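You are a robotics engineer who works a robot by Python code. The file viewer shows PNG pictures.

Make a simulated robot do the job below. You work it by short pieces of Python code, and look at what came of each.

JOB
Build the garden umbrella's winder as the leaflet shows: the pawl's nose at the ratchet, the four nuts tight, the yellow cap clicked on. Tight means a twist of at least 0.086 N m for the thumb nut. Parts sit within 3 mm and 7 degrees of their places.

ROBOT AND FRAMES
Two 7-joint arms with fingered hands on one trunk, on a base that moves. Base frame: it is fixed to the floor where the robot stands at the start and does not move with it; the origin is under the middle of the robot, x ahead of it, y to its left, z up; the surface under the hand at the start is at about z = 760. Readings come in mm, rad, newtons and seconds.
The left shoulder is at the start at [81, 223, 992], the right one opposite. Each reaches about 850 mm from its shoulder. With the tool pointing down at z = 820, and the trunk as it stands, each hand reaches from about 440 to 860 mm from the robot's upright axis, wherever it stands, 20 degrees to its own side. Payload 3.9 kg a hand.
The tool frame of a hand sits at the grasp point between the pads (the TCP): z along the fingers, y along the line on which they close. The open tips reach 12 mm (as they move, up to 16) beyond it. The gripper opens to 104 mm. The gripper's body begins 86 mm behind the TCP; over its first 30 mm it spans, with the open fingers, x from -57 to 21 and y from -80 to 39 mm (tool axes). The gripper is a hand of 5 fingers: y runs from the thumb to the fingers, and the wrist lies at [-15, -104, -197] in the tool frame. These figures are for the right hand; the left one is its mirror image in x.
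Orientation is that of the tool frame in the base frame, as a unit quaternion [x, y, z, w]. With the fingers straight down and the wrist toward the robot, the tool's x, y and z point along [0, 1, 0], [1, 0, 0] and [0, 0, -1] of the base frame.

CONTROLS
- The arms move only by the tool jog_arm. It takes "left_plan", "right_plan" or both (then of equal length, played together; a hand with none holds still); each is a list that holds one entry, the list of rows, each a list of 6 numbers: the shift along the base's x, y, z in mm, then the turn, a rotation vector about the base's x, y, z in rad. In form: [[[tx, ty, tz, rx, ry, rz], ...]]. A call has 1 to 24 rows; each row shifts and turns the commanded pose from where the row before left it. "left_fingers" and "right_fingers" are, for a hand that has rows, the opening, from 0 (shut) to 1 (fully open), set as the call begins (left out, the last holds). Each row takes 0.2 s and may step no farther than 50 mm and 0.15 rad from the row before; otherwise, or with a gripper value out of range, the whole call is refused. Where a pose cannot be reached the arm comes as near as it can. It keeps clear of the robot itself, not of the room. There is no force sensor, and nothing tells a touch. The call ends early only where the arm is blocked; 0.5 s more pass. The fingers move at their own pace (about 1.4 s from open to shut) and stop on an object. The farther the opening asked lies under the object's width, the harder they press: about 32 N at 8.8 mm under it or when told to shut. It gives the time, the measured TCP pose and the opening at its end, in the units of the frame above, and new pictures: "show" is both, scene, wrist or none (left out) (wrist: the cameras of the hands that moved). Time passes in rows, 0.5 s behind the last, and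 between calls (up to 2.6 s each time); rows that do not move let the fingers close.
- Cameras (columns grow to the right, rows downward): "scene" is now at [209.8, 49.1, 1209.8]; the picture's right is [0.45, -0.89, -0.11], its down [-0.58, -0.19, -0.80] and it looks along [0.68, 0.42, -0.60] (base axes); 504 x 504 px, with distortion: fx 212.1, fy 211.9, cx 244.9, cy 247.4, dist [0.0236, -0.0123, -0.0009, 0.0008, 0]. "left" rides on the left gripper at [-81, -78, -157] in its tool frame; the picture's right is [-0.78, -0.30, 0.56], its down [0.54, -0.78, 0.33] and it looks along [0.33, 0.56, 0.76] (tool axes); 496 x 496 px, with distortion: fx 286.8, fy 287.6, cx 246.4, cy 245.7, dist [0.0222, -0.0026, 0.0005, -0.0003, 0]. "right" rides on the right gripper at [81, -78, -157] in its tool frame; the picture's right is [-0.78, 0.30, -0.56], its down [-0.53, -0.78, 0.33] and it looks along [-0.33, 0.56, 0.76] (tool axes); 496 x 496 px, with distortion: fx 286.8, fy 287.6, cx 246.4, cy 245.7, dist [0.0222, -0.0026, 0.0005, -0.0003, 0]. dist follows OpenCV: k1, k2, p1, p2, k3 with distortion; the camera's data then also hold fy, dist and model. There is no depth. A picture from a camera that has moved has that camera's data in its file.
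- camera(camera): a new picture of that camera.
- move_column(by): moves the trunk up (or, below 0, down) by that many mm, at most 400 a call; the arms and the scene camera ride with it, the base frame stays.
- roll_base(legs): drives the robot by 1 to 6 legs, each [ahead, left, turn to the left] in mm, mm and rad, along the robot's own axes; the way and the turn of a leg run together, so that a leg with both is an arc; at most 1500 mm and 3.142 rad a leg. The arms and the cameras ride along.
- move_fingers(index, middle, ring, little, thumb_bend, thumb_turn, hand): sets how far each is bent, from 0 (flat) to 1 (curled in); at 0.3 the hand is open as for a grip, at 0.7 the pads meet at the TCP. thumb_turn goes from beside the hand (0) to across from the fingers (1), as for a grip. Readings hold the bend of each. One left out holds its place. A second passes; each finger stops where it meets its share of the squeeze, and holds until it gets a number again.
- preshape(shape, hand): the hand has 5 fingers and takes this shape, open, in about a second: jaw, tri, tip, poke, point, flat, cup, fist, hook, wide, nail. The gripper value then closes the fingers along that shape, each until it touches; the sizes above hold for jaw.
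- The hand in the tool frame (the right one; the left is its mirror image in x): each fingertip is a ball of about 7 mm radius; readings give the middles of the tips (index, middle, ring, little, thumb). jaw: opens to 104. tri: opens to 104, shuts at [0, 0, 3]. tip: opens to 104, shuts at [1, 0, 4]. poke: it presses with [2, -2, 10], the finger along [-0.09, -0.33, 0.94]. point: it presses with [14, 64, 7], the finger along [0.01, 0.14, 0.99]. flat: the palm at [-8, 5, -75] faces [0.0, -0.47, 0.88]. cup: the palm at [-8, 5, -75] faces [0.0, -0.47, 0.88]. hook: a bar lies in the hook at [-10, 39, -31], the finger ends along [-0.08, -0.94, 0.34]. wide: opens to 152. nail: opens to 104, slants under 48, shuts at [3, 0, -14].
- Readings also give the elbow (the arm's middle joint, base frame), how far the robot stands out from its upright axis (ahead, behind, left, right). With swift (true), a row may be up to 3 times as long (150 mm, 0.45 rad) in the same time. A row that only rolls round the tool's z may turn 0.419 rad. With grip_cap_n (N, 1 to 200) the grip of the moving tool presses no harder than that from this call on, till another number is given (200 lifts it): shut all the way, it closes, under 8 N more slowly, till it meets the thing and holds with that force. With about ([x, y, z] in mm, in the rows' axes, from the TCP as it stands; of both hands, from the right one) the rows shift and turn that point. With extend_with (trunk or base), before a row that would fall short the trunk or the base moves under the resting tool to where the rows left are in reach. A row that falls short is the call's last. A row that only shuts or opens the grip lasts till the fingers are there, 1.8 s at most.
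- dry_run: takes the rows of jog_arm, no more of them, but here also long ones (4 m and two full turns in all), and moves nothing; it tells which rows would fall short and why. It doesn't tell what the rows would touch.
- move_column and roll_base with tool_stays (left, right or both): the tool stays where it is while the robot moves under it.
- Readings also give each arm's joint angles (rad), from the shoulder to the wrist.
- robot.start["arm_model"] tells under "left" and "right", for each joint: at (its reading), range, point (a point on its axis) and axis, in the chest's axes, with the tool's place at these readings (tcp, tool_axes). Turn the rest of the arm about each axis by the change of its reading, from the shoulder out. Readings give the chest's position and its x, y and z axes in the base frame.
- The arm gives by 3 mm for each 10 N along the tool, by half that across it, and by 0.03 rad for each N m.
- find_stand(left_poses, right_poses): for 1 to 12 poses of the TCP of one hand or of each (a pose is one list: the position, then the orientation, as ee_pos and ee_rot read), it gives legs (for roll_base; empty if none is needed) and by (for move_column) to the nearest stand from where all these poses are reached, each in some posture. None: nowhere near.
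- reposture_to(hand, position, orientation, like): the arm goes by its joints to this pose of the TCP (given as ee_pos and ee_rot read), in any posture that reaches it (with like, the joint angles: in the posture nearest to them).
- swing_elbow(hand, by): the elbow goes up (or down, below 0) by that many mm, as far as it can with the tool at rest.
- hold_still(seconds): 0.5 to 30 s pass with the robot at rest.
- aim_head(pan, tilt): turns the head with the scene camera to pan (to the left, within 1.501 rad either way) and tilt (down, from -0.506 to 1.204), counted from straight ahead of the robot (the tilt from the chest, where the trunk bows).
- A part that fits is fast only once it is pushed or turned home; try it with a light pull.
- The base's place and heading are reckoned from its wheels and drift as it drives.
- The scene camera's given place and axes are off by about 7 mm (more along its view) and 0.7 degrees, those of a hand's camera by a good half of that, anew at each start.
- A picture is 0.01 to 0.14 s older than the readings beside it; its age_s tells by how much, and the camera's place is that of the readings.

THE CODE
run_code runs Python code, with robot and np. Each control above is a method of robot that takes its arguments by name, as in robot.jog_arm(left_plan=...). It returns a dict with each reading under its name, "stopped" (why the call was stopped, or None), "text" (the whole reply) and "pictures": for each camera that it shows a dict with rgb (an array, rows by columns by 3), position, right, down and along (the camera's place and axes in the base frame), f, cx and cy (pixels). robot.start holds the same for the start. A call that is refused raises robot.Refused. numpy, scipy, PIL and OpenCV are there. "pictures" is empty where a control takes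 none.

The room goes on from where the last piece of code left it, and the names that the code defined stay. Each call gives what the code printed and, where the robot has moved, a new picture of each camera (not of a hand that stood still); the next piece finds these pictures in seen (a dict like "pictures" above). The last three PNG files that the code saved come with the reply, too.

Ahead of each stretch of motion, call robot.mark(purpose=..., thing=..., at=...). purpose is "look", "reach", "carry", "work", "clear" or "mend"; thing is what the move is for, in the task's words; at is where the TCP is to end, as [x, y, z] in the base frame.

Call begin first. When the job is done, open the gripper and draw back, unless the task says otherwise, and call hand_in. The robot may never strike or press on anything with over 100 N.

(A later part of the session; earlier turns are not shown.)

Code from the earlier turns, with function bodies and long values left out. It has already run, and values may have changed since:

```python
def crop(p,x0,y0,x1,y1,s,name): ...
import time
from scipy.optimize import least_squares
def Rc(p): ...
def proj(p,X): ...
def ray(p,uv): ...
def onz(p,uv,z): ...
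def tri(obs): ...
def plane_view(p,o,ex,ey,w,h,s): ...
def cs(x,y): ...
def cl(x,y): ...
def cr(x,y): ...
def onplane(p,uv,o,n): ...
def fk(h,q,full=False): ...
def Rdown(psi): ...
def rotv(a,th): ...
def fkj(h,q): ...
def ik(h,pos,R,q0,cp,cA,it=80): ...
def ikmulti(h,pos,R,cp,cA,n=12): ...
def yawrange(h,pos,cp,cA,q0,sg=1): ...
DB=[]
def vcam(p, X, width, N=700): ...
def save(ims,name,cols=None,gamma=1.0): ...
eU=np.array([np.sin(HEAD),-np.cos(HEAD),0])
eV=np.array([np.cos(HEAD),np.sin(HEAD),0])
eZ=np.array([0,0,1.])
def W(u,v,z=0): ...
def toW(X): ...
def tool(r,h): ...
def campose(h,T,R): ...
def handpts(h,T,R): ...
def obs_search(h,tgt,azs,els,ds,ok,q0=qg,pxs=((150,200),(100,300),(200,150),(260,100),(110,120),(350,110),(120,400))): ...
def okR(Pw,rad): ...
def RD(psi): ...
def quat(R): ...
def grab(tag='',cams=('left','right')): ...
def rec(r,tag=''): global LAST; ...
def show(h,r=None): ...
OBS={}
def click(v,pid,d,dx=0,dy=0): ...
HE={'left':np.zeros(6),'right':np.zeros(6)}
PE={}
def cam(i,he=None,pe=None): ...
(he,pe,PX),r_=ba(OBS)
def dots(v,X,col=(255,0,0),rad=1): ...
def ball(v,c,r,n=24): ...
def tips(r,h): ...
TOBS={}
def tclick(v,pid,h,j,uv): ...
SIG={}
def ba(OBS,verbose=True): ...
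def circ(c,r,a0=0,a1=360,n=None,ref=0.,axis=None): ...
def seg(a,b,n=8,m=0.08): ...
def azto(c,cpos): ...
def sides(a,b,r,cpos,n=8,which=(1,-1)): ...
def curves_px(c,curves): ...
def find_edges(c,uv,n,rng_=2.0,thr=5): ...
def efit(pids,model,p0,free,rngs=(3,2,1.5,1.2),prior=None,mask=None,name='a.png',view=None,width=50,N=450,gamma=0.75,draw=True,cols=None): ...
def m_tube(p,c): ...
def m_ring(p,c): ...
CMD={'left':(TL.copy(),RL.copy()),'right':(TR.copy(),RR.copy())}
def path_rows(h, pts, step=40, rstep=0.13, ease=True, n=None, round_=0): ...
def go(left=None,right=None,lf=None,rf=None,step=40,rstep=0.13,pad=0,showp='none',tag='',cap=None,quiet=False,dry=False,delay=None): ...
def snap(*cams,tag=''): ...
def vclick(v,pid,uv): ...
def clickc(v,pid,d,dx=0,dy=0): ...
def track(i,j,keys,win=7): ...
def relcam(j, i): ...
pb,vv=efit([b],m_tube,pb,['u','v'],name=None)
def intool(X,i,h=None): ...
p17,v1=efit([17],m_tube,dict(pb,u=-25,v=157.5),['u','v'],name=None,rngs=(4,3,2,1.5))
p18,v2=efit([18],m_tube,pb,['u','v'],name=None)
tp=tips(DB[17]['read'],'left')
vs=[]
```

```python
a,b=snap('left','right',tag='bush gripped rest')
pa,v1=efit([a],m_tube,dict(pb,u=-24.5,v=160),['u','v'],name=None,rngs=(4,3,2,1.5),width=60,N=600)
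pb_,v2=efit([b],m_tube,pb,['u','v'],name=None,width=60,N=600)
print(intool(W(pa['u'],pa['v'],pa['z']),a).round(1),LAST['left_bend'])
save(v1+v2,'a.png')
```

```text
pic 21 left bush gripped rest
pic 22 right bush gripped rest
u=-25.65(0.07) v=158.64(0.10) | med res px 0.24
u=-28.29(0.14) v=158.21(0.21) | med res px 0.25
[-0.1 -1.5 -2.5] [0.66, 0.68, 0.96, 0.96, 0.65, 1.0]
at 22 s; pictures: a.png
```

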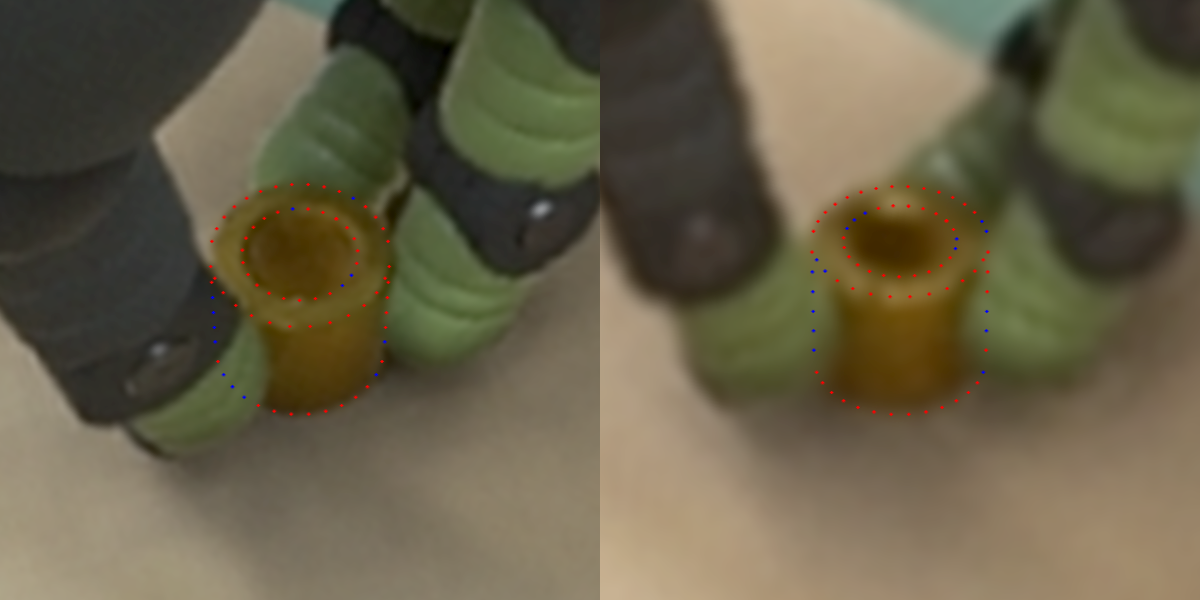

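```python
robot.mark(purpose='carry',thing='the brass bush',at=W(2.7,-7.6,27).round().tolist())
go(left=[(W(-24,157,45),None),(W(-17,120,80),None),(W(-5,50,92),None),(W(2.7,-2,85),None),(W(2.7,-7.6,70),None),(W(2.7,-7.6,45),None)],step=[15,30,38,28,17,13],pad=1)
```

```text
left t 25.0 W [ 1.9 -6.  44.5] psi -15.0 tilt 0.2 w 4.0 q [1.642, 0.367, -1.283, 1.74, 0.878, -1.484, 1.023] stopped None
   err(meas-cmd) uvz [-0.8  1.6 -0.5] rot mrad [ 3. -0.  0.] tips [[-10.6, 7.7, 4.1], [7.9, 9.2, 4.3], [-0.2, -15.0, 3.2]]
at 25 s; pictures: scene, left
```

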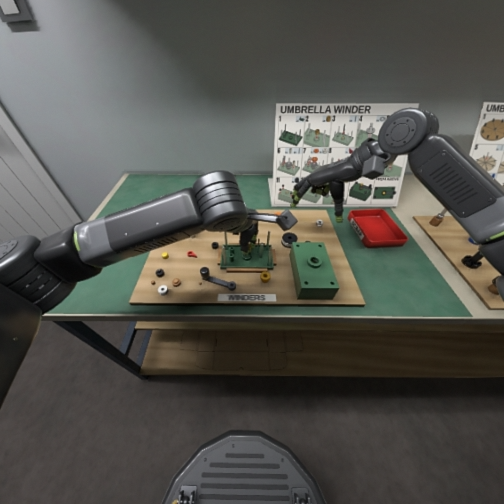

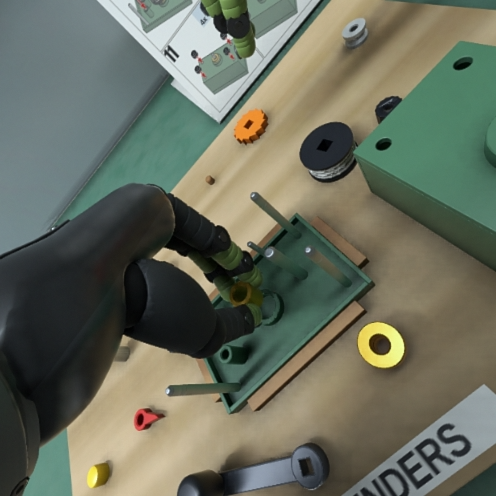

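```python
a,b=snap('left','right',tag='bush over ring')
VA=vcam(cam(a),W(2,-9,30),150,750); VB=vcam(cam(b),W(2,-9,45),170,750)
for v in (VA,VB): dots(v,np.array([PX[k] for k in PX]),rad=2)
save([VA,VB],'a.png',gamma=0.75)
```

```text
pic 23 left bush over ring
pic 24 right bush over ring
at 25 s; pictures: a.png
```

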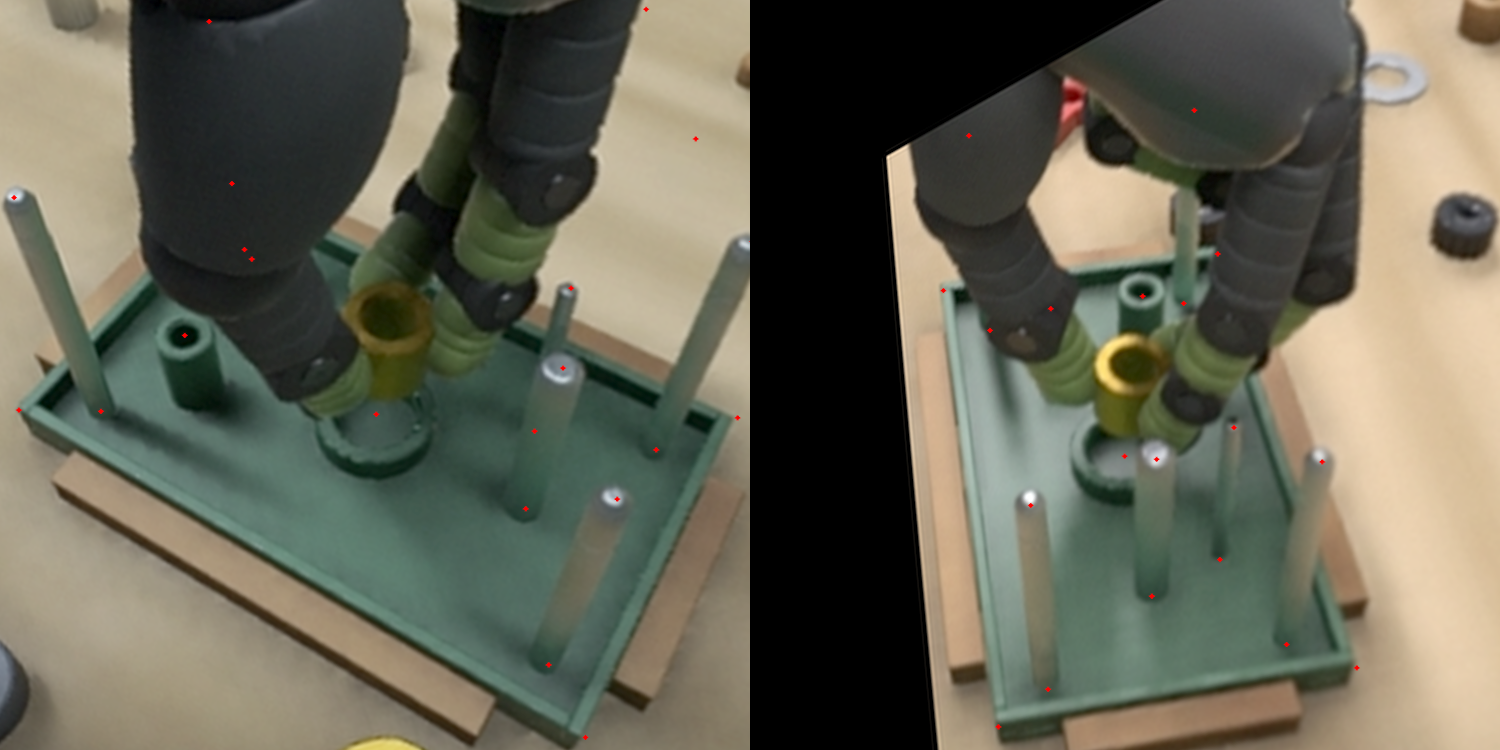

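```python
clickc(VA,23,dict(sFL=(15,195),post=(560,369),pin=(567,290),sFR=(612,496),bF=(184,335),sBR=(741,243)))
clickc(VB,24,dict(sFR=(280,497),post=(406,454),sBR=(569,456),bB=(390,291)))
for k in ('cBL','cBR','cFR','cFL','fBL','fBR','fFL','fFR','fpin','fpost'):
    for i in range(30): 
        if (i,k) in OBS: SIG[(i,k)]=1.0
r_=ba(OBS)
BM=dict(u=2.3,v=-9.1,yaw=0.5,zf=9.,zr=16.3,L=65.,Wd=38.,t=2.4,su=53.7,sv=27.,zs=76.,rs=2.9,rr=12.35,rri=9.8,zring=16.3,bu=-38.6,bv=12.,zb=30.5,rb=5.85,rbi=3.5,pu=36.,pv=0.,zp=60.,rp=4.,nu=29.8,nv=17.6,zn=58.,rn=2.,z0=5.,rtop=2.6)
def BP(p,a,b,z):
    y=np.radians(p['yaw']); return W(p['u']+a*np.cos(y)-b*np.sin(y),p['v']+a*np.sin(y)+b*np.cos(y),z)
def m_base(p,c,skip=()):
    L=[];cpos=c['position']
    if 'rim' not in skip:
      for l,w in ((p['L'],p['Wd']),(p['L']-p['t'],p['Wd']-p['t'])):
        cn=[(l,w),(-l,w),(-l,-w),(l,-w)]
        for k in range(4): L.append(seg(BP(p,*cn[k],p['zr']),BP(p,*cn[(k+1)%4],p['zr']),16 if k%2==0 else 10))
    if 'ring' not in skip:
        o=BP(p,0,0,p['zring']); L+=[circ(o,p['rr'],n=30),circ(o,p['rri'],n=26)]
    if 'boss' not in skip:
      for s in (1,-1):
        o=BP(p,p['bu'],s*p['bv'],p['zb']); L+=[circ(o,p['rb'],n=16),circ(o,p['rbi'],n=12)]+sides(BP(p,p['bu'],s*p['bv'],p['zf']),o,p['rb'],cpos,5)
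    for a in (1,-1):
        for b in (1,-1): L+=sides(BP(p,a*p['su'],b*p['sv'],p['zf']+8 if 'low' not in skip else p['zs']-14),BP(p,a*p['su'],b*p['sv'],p['zs']-3),p['rs'],cpos,9)
    if 'post' not in skip:
        L+=sides(BP(p,p['pu'],p['pv'],p['zf']+3),BP(p,p['pu'],p['pv'],p['zp']-3),p['rp'],cpos,8); L.append(circ(BP(p,p['pu'],p['pv'],p['zp']),p['rtop'],n=10))
    if 'pin' not in skip: L+=sides(BP(p,p['nu'],p['nv'],p['zf']+3),BP(p,p['nu'],p['nv'],p['zn']-3),p['rn'],cpos,8)
    return L
def handcaps(r,h):
    T,R=tool(r,h); ft=np.array(r[h+'_fingertips']); s=-1 if h=='left' else 1; C=[]
    th=ft[4]; kn=np.array([s*-2,th[1]*0.55-28,-38.]); C+=[(th,th+[0,-10,-10],10),(th+[0,-10,-10],kn,13),(kn,np.array([s*-2,-30,-85.]),25)]
    for j in range(4):
        t=ft[j]
        if t[2]>-30: k1=np.array([t[0],t[1]*0.65+28,-22.]); C+=[(t,k1,10),(k1,np.array([t[0],30,-70.]),13)]
        else: C+=[(t,np.array([t[0],22,-42.]),12)]
    C+=[(np.array([s*0,10,-75.]),np.array([s*-35,10,-80.]),28),(np.array([s*-15,-10,-95.]),np.array([s*-15,-104,-197.]),42)]
    return [(T+R@a,T+R@b,rad) for a,b,rad in C]
def capmask(c,e,caps):
    d=ray(c,e); w=np.ones(len(e))
    for a,b,rad in caps:
        for s in np.linspace(0,1,7):
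            q=a+s*(b-a)-c['position']; t=d@q; w[(np.linalg.norm(q-t[:,None]*d,axis=1)<rad)&(t>0)]=0
    return w
EXTRA={}
def hmask(c,e): return capmask(c,e,handcaps(c['read'],'left')+handcaps(c['read'],'right')+EXTRA.get(c['id'],[]))
for i in (23,24):
    T,R=tool(DB[i]['read'],'left'); EXTRA[i]=[(T+R@[0,0,0],T+R@[0,0,10],12)]
def joint(pids,free,rngs=(2.5,1.5,1.2),usehe=True):
    names=sorted({k for _,k in OBS if sum(1 for _,kk in OBS if kk==k)>1}); O={a:b for a,b in OBS.items() if a[1] in names}
    allp=sorted({i for i,_ in O}|{i for i,_,_ in TOBS}|set(pids)); KS={i:[k for j,k in O if j==i] for i in allp}
    nP=6*len(allp); nX=3*len(names)
    for rg in rngs:
        E={}
        for i in pids:
            c=cam(i); uv,n=curves_px(c,m_base(BM,c)); e,w=find_edges(c,uv,n,rg); E[i]=(e,n,w*hmask(c,e),c)
        def unpack(x):
            return {'left':x[:6],'right':x[6:12]},{i:x[12+6*j:18+6*j] for j,i in enumerate(allp)},dict(zip(names,x[12+nP:12+nP+nX].reshape(-1,3))),dict(BM,**dict(zip(free,x[12+nP+nX:])))
        cache={}
        def f(x):
            he,pe,X,p=unpack(x); out=[x[:12]/np.tile([2.5,2.5,2.5,4.5,4.5,4.5],2)]; key=x[12+nP+nX:].tobytes()
            if key not in cache: cache[key]={i:np.vstack(m_base(p,E[i][3])) for i in pids}
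            for i in allp:
                c=cam(i,he[DB[i]['cam']],pe[i]); ks=KS[i]
                if ks: out.append(((proj(c,[X[k] for k in ks])-np.array([O[(i,k)] for k in ks]))/np.array([SIG.get((i,k),0.4) for k in ks])[:,None]).ravel())
                out.append(pe[i]/[.7,.7,.7,2,2,2])
                for (ii,h,j),uv in TOBS.items():
                    if ii==i:
                        c2=cam(i,he[DB[i]['cam']],np.zeros(6)) if h==DB[i]['cam'] else c
                        out.append((proj(c2,tips(DB[i]['read'],h)[j])[0]-uv)/1.2)
                if i in E:
                    e,n,w,_=E[i]; out.append((w*((proj(c,cache[key][i])-e)*n).sum(1)/0.5)[w>0])
            return np.concatenate(out)
        x0=np.r_[HE['left'],HE['right'],np.ravel([PE.get(i,np.zeros(6)) for i in allp]),np.ravel([PX[k] if k in PX else tri([(cam(i),O[(i,kk)]) for i,kk in O if kk==k])[0] for k in names]),[BM[k] for k in free]]
        r=least_squares(f,x0,loss='soft_l1',f_scale=0.7,max_nfev=8)
        he,pe,X,p=unpack(r.x); HE.update(he); PE.update(pe); PX.update(X); BM.update(p)
    sd=np.sqrt(np.diag(np.linalg.pinv(r.jac.T@r.jac)))
    print({k:v.round(1).tolist() for k,v in HE.items()},'sd',sd[:12].round(1)); print({k:round(float(v),2) for k,v in BM.items()}); print({k:v.round(1).tolist() for k,v in PE.items()})
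    return E
t0=time.time()
E=joint([5,7,9,11,23,24],['u','v','yaw','zr','L','Wd','t','su','sv','rs','rr','rri','zring','bu','bv','zb','rb','rbi','pu','pv','zp','rp','nu','nv','rn','rtop'])
print(time.time()-t0)
vs=[]
for i in (9,23,24,7):
    v=vcam(cam(i),W(2,-9,30),165,700); v['rgb']=(255*(v['rgb']/255.)**.75).astype(np.uint8); P=np.vstack(m_base(BM,v)); w=E[i][2]; dots(v,P[w>0]); dots(v,P[w==0],(0,0,255)); vs.append(v)
save(vs,'a.png',cols=2)
for k in ('sBL','sBR','sFL','sFR','post','pin','fpost'): print(k,toW(PX[k]).round(1))
```

```text
{'left': array([-3.5, -3.9,  2.9, -0.7, -0.7, 11.9]), 'right': array([ 1.6,  0.2, -1.9, -2.6, -3.2, -0.7])} sd [0.8 0.8 0.8 2.9 2.7 3.1 1.  0.9 1.2 3.  2.8 2.9] rms 0.64
{'left': [-2.9, -3.8, 3.3, -3.0, -2.4, 14.8], 'right': [2.0, 0.9, -1.8, 0.1, -4.4, 2.9]} sd [0.9 1.  1.  2.7 2.3 3.4 1.1 1.  1.2 2.5 2.3 3.3]
{'u': 2.92, 'v': -9.36, 'yaw': 0.71, 'zf': 9.0, 'zr': 16.19, 'L': 65.05, 'Wd': 38.38, 't': 2.16, 'su': 53.62, 'sv': 26.79, 'zs': 76.0, 'rs': 2.92, 'rr': 12.35, 'rri': 9.78, 'zring': 17.35, 'bu': -38.89, 'bv': 11.93, 'zb': 30.67, 'rb': 5.81, 'rbi': 3.39, 'pu': 35.68, 'pv': -0.02, 'zp': 60.09, 'rp': 3.94, 'nu': 29.3, 'nv': 17.38, 'zn': 58.0, 'rn': 1.92, 'z0': 5.0, 'rtop': 2.63}
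{5: [0.4, 0.5, 0.1, 0.3, -1.3, 0.1], 7: [-0.1, 1.0, 1.1, 0.5, 1.1, 0.1], 9: [0.1, -0.1, -0.6, -0.9, -0.8, 0.2], 11: [-0.0, 0.8, -0.1, 0.2, -0.1, -0.8], 12: [0.2, -0.4, -0.5, -0.6, -0.8, 0.0], 23: [-0.2, -0.6, 0.7, -0.2, 0.4, 0.8], 24: [0.1, -0.5, 0.0, -1.6, -0.5, -0.2]}
27.123077154159546
sBL [-51.   16.8  75.8]
sBR [56.  18.1 75.7]
sFL [-50.5 -36.8  75.8]
sFR [ 56.8 -35.5  76. ]
post [38.7 -9.  60.1]
pin [32.   8.4 58.4]
fpost [39.  -9.   9.9]
at 25 s; pictures: a.png
```

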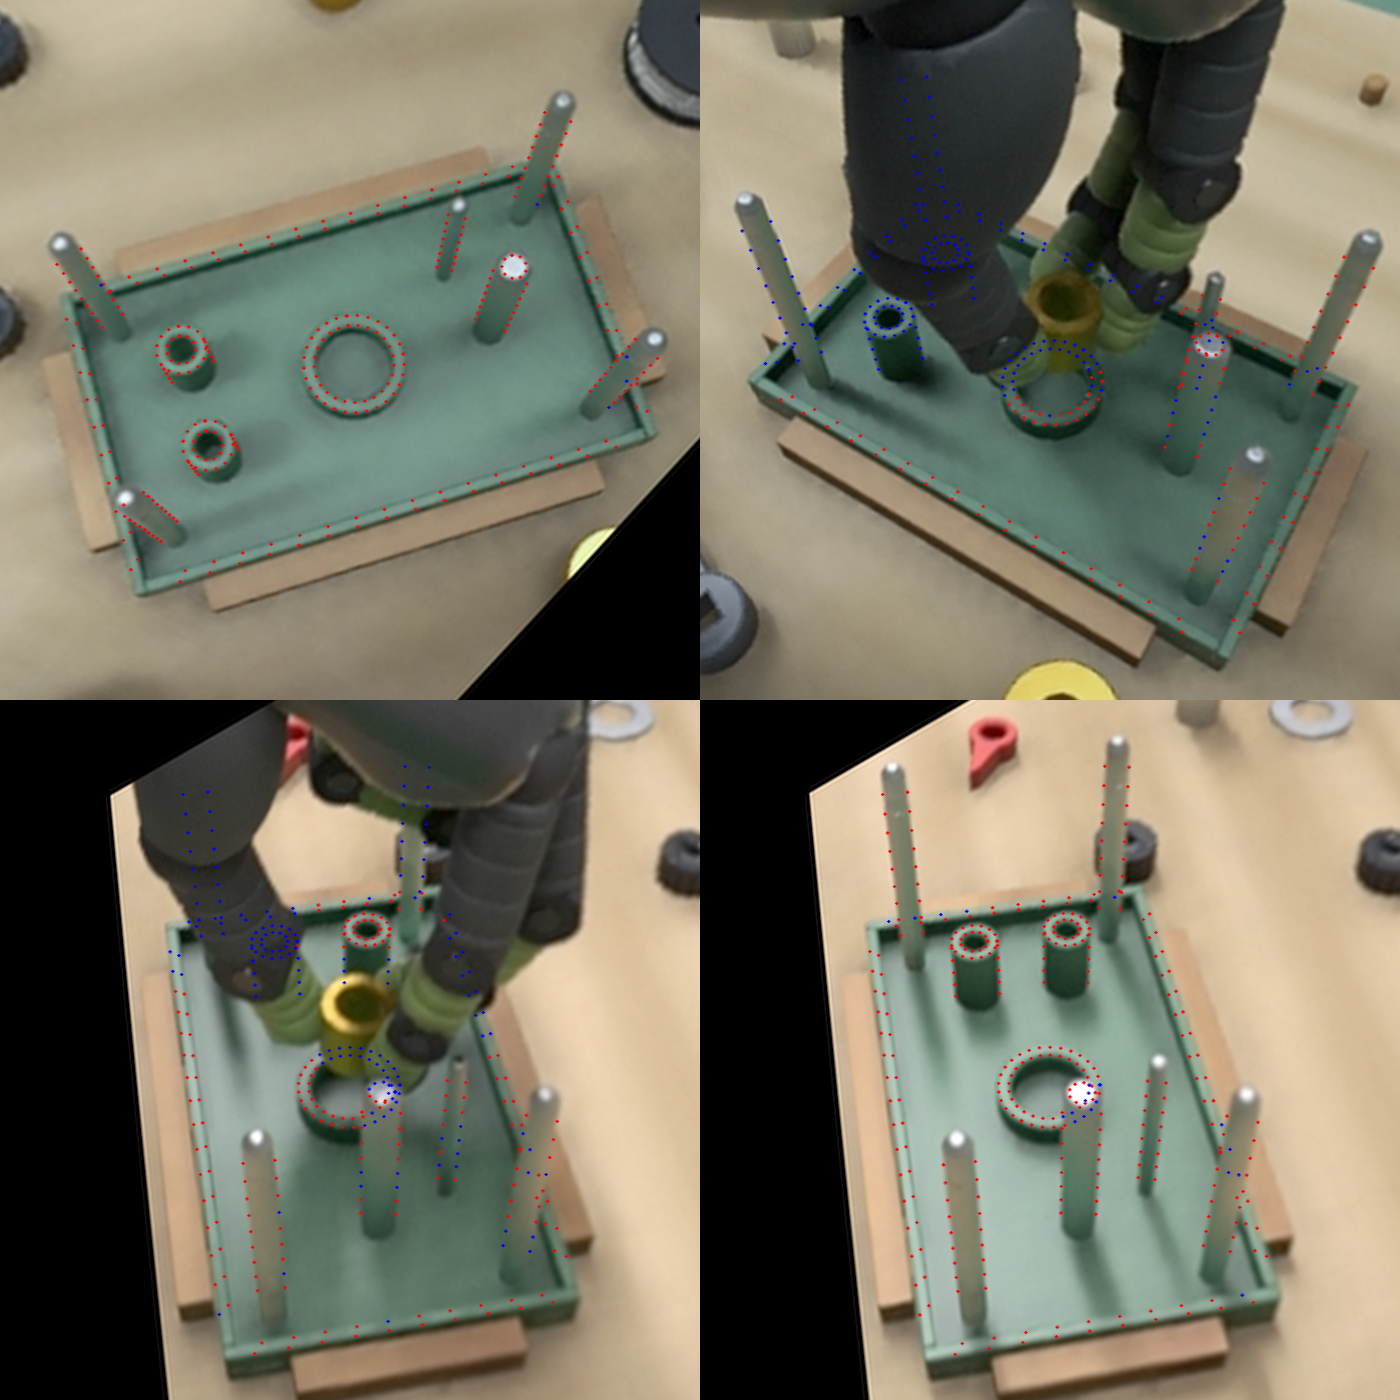

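```python
def axis_of(p): 
    a=eZ+np.tan(np.radians(p.get('tu',0)))*eU+np.tan(np.radians(p.get('tv',0)))*eV; return a/np.linalg.norm(a)
def m_held(p,c):
    # tube given by its bottom middle (u,v,z), tilt tu,tv
    ax=axis_of(p); b=W(p['u'],p['v'],p['z']); o=b+ax*p['h']; a=azto(o,c['position'])
    L=[circ(o,p['r'],95,265,ref=a,n=16,axis=ax)]+sides(b,o,p['r'],c['position'],6)+[circ(b,p['r']-p.get('ch',0),-80,80,ref=a,n=16,axis=ax)]
    if p.get('ri'): L.append(circ(o,p['ri'],n=24,axis=ax))
    if p.get('near',1): L.append(circ(o,p['r'],-70,70,ref=a,n=12,axis=ax))
    return L
def tipmask(h,js=(0,4),rad=7.0):
    def m(c,e):
        tp=tips(c['read'],h); T,R=tool(c['read'],h); caps=[]
        for j in js: caps.append((tp[j],tp[j]+R@[0,12 if j<4 else -9,-14],rad+(0.8 if j==4 else 0)))
        return capmask(c,e,caps)
    return m
ph,vs=efit([23,24],m_held,dict(u=1.8,v=-7.5,z=32,h=15.3,r=8.7,ri=5.6,tu=0,tv=0),['u','v','z','tu','tv','ri'],rngs=(3,2,1.5,1.2),prior=dict(tu=(0,3),tv=(0,3)),mask=tipmask('left'),width=45,N=650)
print('ring',toW(BP(BM,0,0,BM['zring'])).round(2),'TCP',toW(tool(LAST,'left')[0]).round(1))
```

```text
u=4.05(0.21) v=-7.74(0.11) z=33.27(0.16) tu=1.50(0.63) tv=2.41(0.51) ri=5.80(0.07) | med res px 0.09
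ring [ 2.92 -9.36 17.35] TCP [ 1.9 -6.  44.5]
at 25 s; pictures: a.png
```

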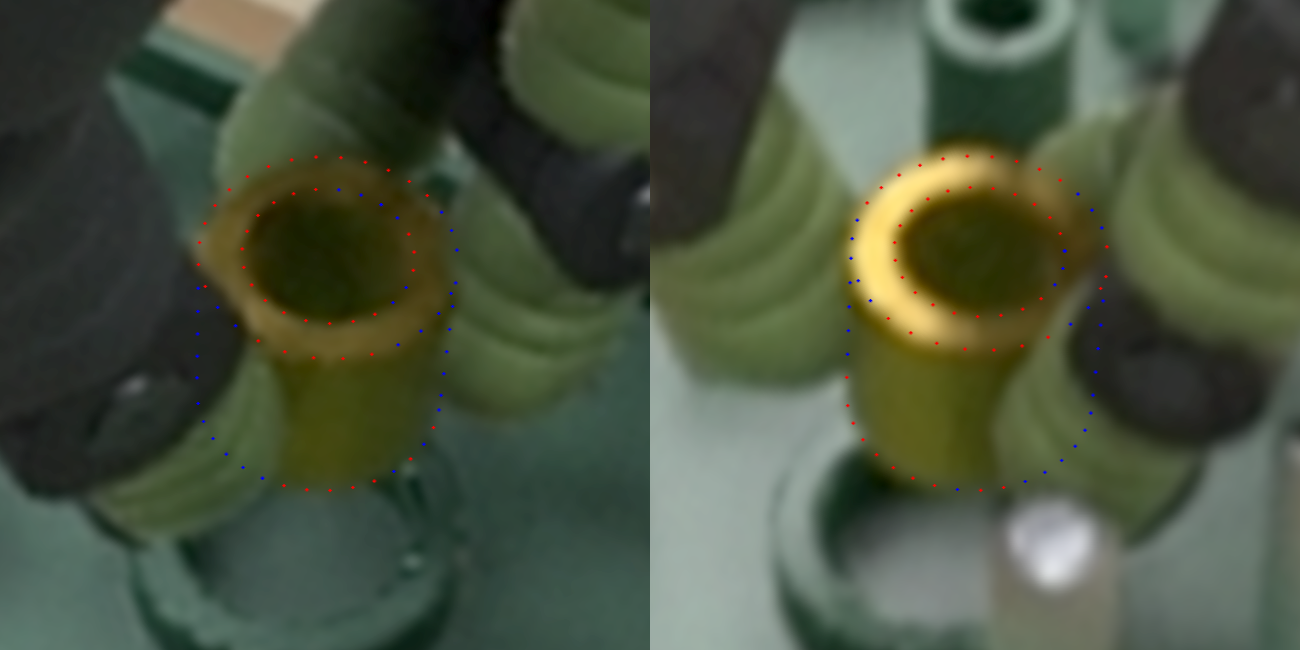

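```python
SKIP=set(); MORE=[]
def m_static(c): 
    L=m_base(BM,c,SKIP)
    for f_ in MORE: L+=f_(c)
    return L
def locate(i,held=None,rngs=(3,2,1.3),draw=False):
    if held:
        h,caps=held; T,R=tool(DB[i]['read'],h); EXTRA[i]=[(T+R@np.array(a,float),T+R@np.array(b,float),rad) for a,b,rad in caps]
    x=np.zeros(6)
    for rg in rngs:
        c=cam(i,pe=x); cv=m_static(c); P=np.vstack(cv); uv,n=curves_px(c,cv); e,w=find_edges(c,uv,n,rg); w=w*hmask(c,e)*capmask(c,e,OCC)
        r=least_squares(lambda x:np.r_[(w*((proj(cam(i,pe=x),P)-e)*n).sum(1)/0.4)[w>0],x/[.8,.8,.8,2,2,2]],x,loss='soft_l1',f_scale=0.7); x=r.x
    PE[i]=x; print('locate',i,DB[i]['cam'],x.round(1),'n',int((w>0).sum()),'med px %.2f'%(0.4*np.median(np.abs(r.fun[:-6]))))
    if draw:
        v=vcam(cam(i),W(2,-9,35),175,700); v['rgb']=(255*(v['rgb']/255.)**.75).astype(np.uint8); dots(v,P[w>0]); dots(v,P[w==0],(0,0,255)); return v
OCC=[]
def dW(du=0,dv=0,dz=0): return du*eU+dv*eV+dz*eZ
def nudge(h,du=0,dv=0,dz=0,R=None,**kw): return go(**{h:[(CMD[h][0]+dW(du,dv,dz),R)]},**kw)
nudge('left',-1.1,-1.6,-14,step=7,pad=1)
a,b=snap('left','right',tag='bush at mouth')
for i in (a,b): locate(i,('left',[([0,0,0],[0,0,10],12)]))
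ph,vs=efit([a,b],m_held,dict(ph,u=2.9,v=-9.4,z=19.3),['u','v','z','tu','tv'],prior=dict(tu=(1,2),tv=(2,2)),mask=tipmask('left'),width=45,N=650,name=None)
for v in vs: dots(v,circ(BP(BM,0,0,BM['zring']),BM['rri']),(0,255,255))
save(vs,'a.png')
```

```text
left t 26.0 W [ 2.2 -7.7 31.5] psi -15.0 tilt 0.0 w 4.0 q [1.632, 0.375, -1.311, 1.749, 0.862, -1.459, 1.042] stopped None
   err(meas-cmd) uvz [0.6 1.5 0.5] rot mrad [0. 0. 0.] tips [[-10.6, 7.7, 4.1], [7.9, 9.2, 4.3], [-0.2, -15.0, 3.2]]
pic 25 left bush at mouth
pic 26 right bush at mouth
locate 25 left [-0.  -0.5 -0.5 -0.4  1.2 -0.1] n 124 med px 0.11
locate 26 right [ 0.3 -0.6  0.1  0.8  0.1  0.6] n 136 med px 0.15
u=4.26(0.20) v=-9.35(0.21) z=19.37(0.18) tu=1.90(0.61) tv=2.36(0.76) | med res px 0.11
at 26 s; pictures: scene, left, a.png
```

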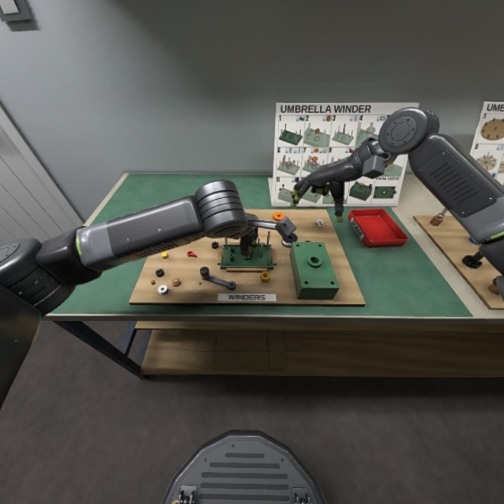

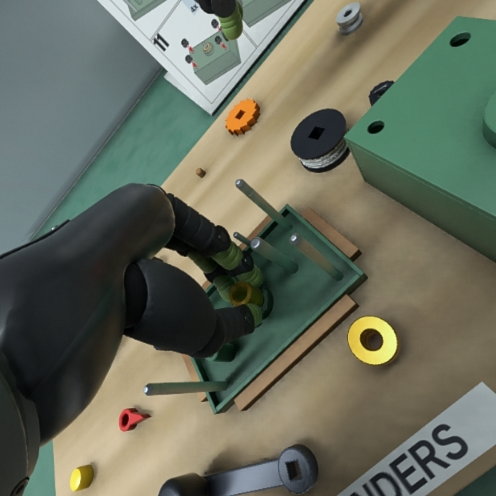

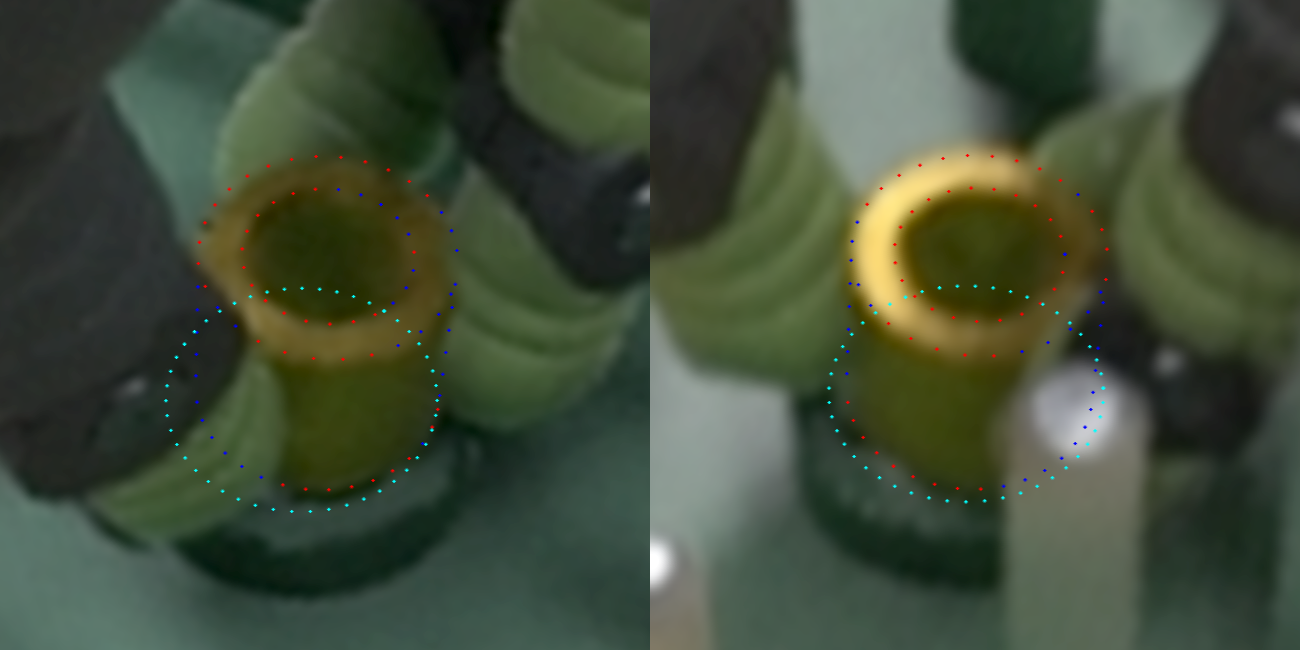

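```python
T0=CMD['left'][0]
go(left=[(T0+dW(-1.4,0,-0.5),None),(T0+dW(-1.4,0,-5.5),None)],step=[2,2.5],pad=1)
a,b=snap('left','right',tag='bush in')
for i in (a,b): locate(i,('left',[([0,0,0],[0,0,10],12)]))
ph,vs=efit([a,b],m_held,dict(ph,u=2.9,v=-9.4,z=14.5),['u','v','z'],mask=tipmask('left'),width=45,N=650,name=None)
for v in vs: dots(v,circ(BP(BM,0,0,BM['zring']),BM['rri']),(0,255,255))
save(vs,'a.png')
```

```text
left t 27.1 W [ 1.4 -9.2 28.2] psi -15.1 tilt 0.2 w 4.3 q [1.621, 0.384, -1.311, 1.756, 0.853, -1.45, 1.042] stopped None
   err(meas-cmd) uvz [1.2 0.  2.7] rot mrad [-0. -3. -1.] tips [[-10.6, 7.7, 4.1], [9.9, 7.7, 3.3], [0.2, -14.2, 2.8]]
pic 27 left bush in
pic 28 right bush in
locate 27 left [ 0.6  0.4  0.7 -0.   0.2 -0. ] n 110 med px 0.12
locate 28 right [-0.8  0.2  0.9  2.8  0.1 -0. ] n 119 med px 0.16
u=3.21(0.15) v=-9.85(0.08) z=17.43(0.18) | med res px 0.17
at 27 s; pictures: scene, a.png
```

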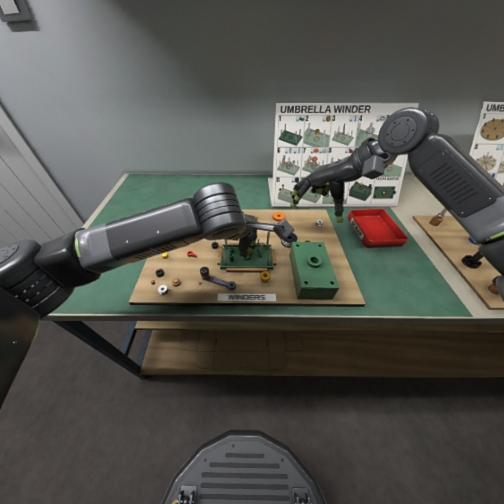

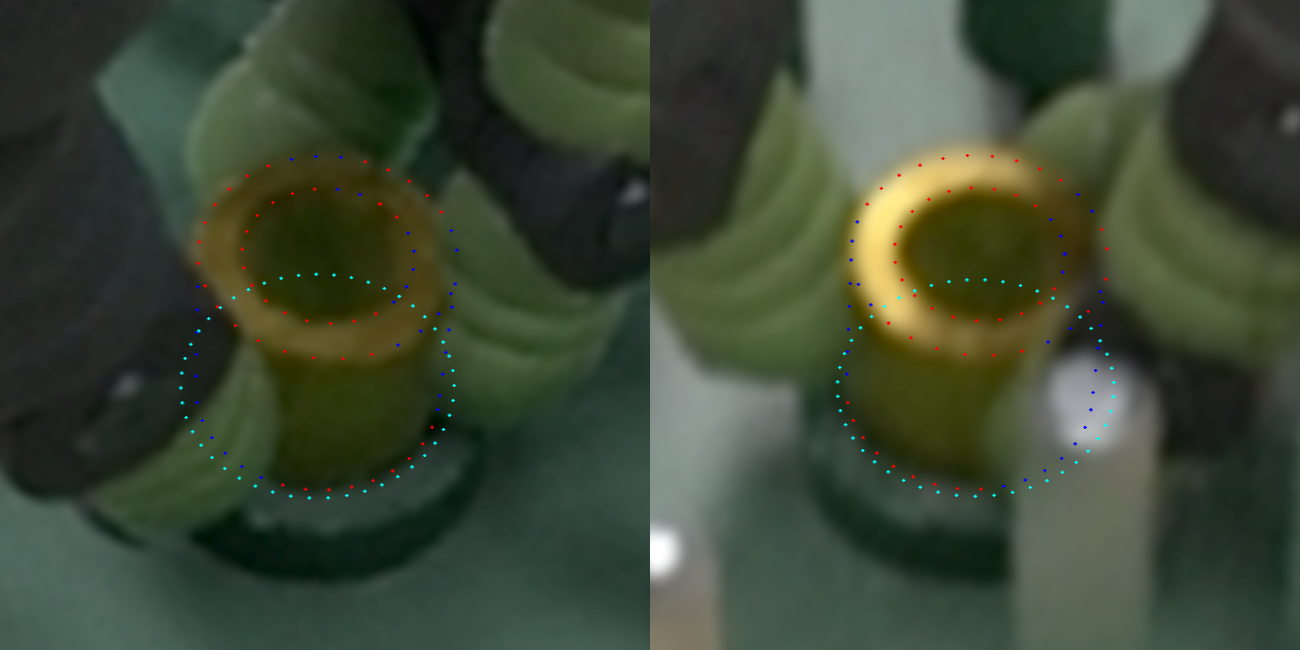

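```python
robot.mark(purpose='work',thing='the brass bush',at=W(2,-9,28).round().tolist())
nudge('left',0,0,1.6)
go(left=[],lf=0.24,pad=1)
a,b=snap('left','right',tag='bush released')
for i in (a,b): locate(i,('left',[([0,0,0],[0,0,10],12)]))
vs=[vcam(cam(i),W(2.9,-9.4,20),50,650) for i in (a,b)]
for v in vs: dots(v,circ(BP(BM,0,0,BM['zring']),BM['rri']),(0,255,255)); dots(v,circ(BP(BM,0,0,BM['zf']+15.3),8.7))
save(vs,'a.png',gamma=0.7)
```

```text
left t 27.4 W [ 1.6 -9.4 28.2] psi -15.1 tilt 0.2 w 4.2 q [1.621, 0.384, -1.311, 1.758, 0.853, -1.45, 1.042] stopped None
   err(meas-cmd) uvz [ 1.4 -0.2  1.1] rot mrad [-0. -3. -1.] tips [[-10.1, 8.0, 5.0], [9.9, 7.7, 3.3], [0.2, -14.2, 2.8]]
left t 29.0 W [-0.1 -9.6 26. ] psi -15.0 tilt 0.1 w 25.2 q [1.621, 0.384, -1.312, 1.758, 0.853, -1.454, 1.044] stopped None
   err(meas-cmd) uvz [-0.3 -0.4 -1.1] rot mrad [1. 1. 0.] tips [[-9.6, 19.9, 3.7], [8.9, 20.3, 3.8], [-0.4, -21.1, 2.9]]
pic 29 left bush released
pic 30 right bush released
locate 29 left [ 0.3 -0.1  1.   0.3  1.2  0.2] n 120 med px 0.14
locate 30 right [-0.9  0.6  0.8  1.4  1.7  0.4] n 126 med px 0.17
at 29 s; pictures: scene, left, a.png
```

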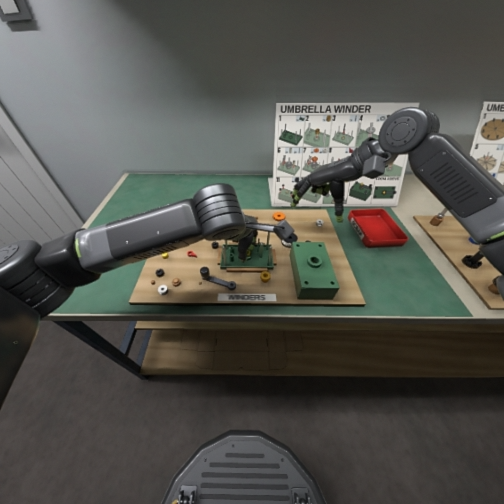

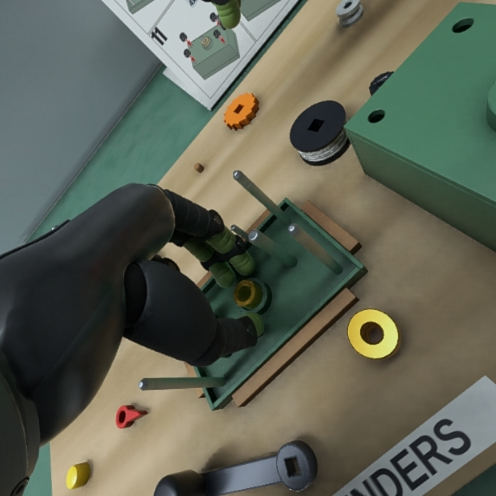

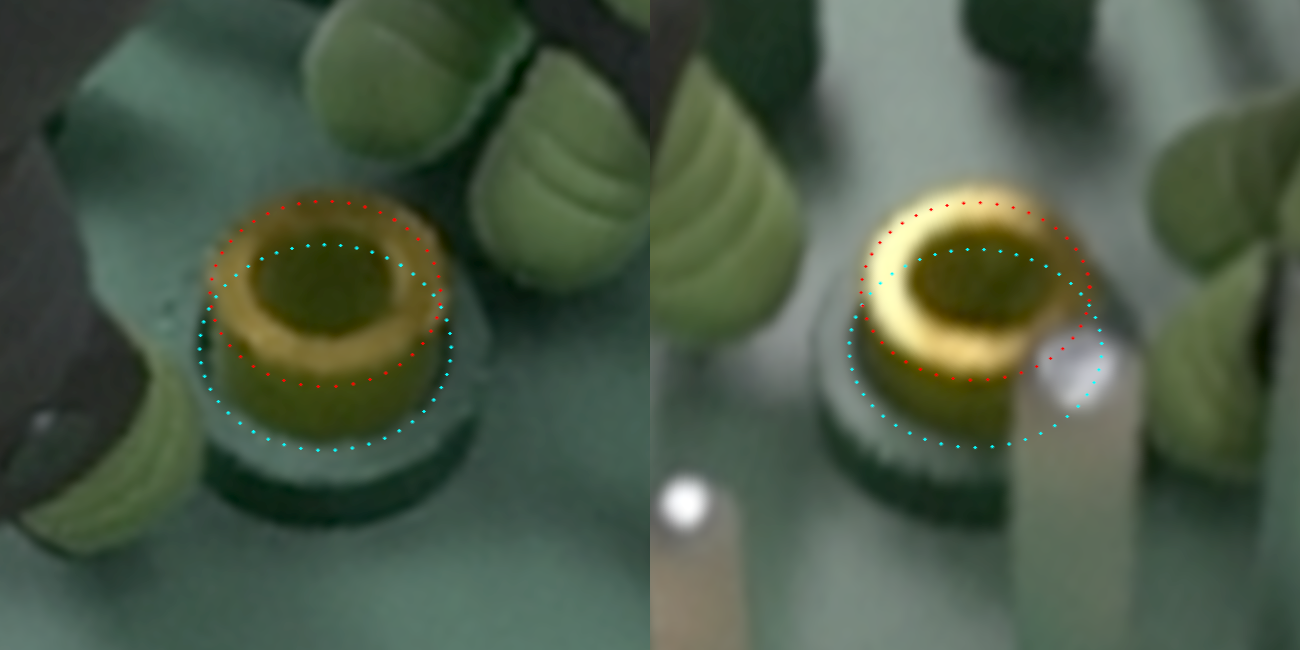

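```python
def m_top(p,c):
    o=W(p['u'],p['v'],p['z']); ax=axis_of(p); L=[circ(o,p['r'],n=32,axis=ax)]
    if p.get('ri'): L.append(circ(o,p['ri'],n=24,axis=ax))
    return L
pt,vs=efit([29,30],m_top,dict(u=2.9,v=-9.4,z=26,r=8.7,ri=5.7),['u','v','z','r','ri'],width=40,name=None)
def m_feet(p,c):
    L=[]
    for s in (1,-1):
        o=BP(BM,BM['bu'],s*BM['bv'],p['zf']); L.append(circ(o,BM['rb'],-70,70,ref=azto(o,c['position']),n=10))
    o=BP(BM,0,0,p['zf']); L.append(circ(o,BM['rr'],-70,70,ref=azto(o,c['position']),n=20))
    return L
pf,v2=efit([7,9,23,29],m_feet,dict(zf=9.5),['zf'],mask=hmask,width=70,name=None)
pb0,_=efit([7,9],m_tube,dict(u=29.2,v=100.2,z=20.5,h=15.3,r=8.7,ri=5.6),['u','v','z','h','r'],name=None)
save(vs+v2,'a.png',cols=3)
```

```text
u=2.88(0.12) v=-8.95(0.07) z=25.58(0.15) r=8.65(0.05) ri=5.72(0.05) | med res px 0.11
zf=9.92(0.07) | med res px 0.20
u=29.37(0.06) v=99.50(0.08) z=20.93(0.16) h=15.15(0.23) r=8.70(0.05) | med res px 0.11
at 29 s; pictures: a.png
```

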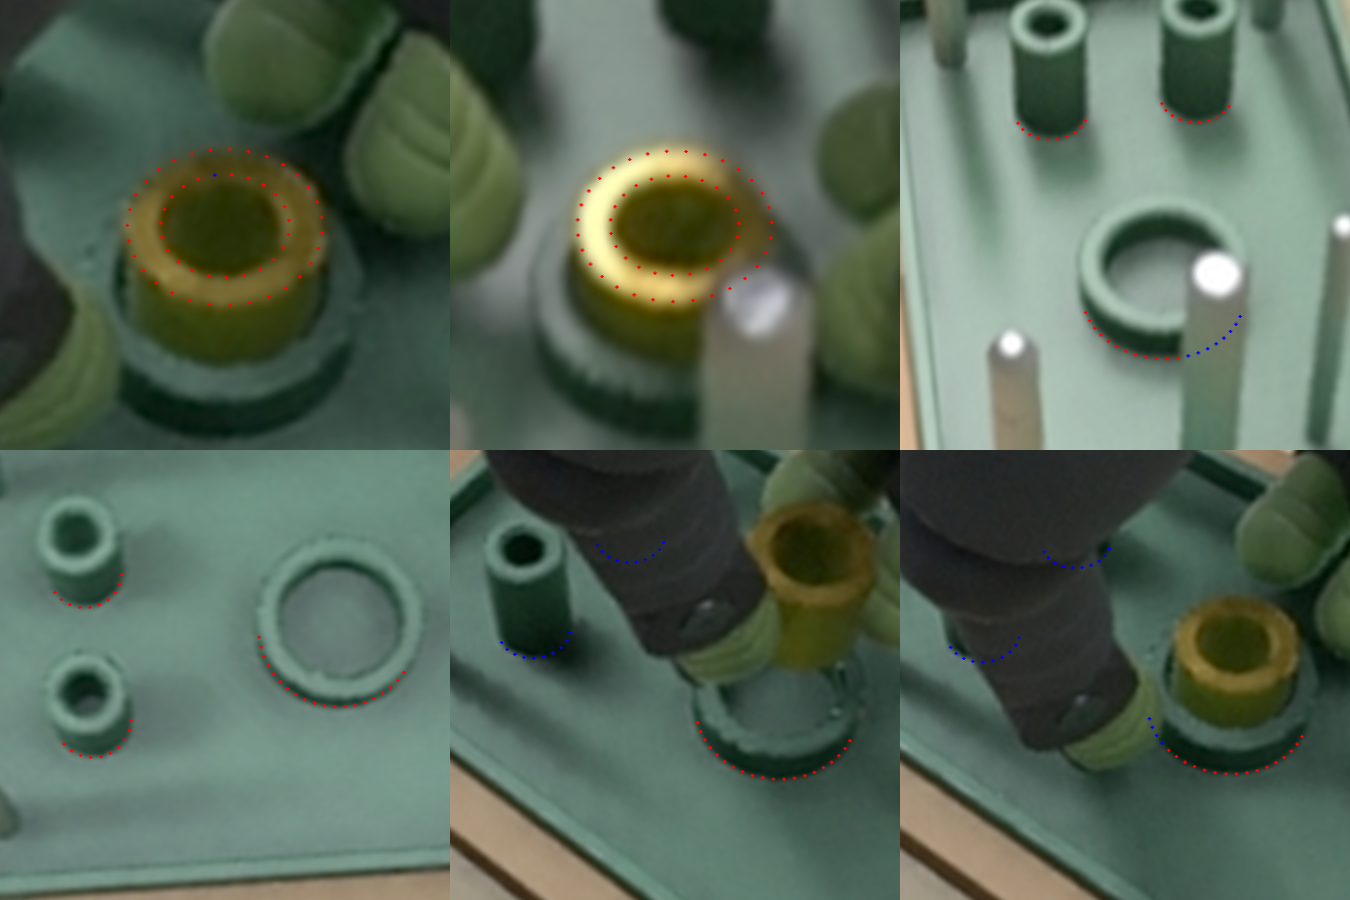

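```python
BM['zf']=9.95; ZB=5.6
vs=[vcam(cam(i),W(-222,68,50),120,600) for i in (5,6,9)]
save(vs,'a.png',gamma=0.8)
vs2=[vcam(cam(i),W(-175,110,20),130,500) for i in (5,6,7,15,17,21)]
save(vs2,'b.png',cols=3,gamma=0.8)
```

```text
at 29 s; pictures: a.png, b.png
```

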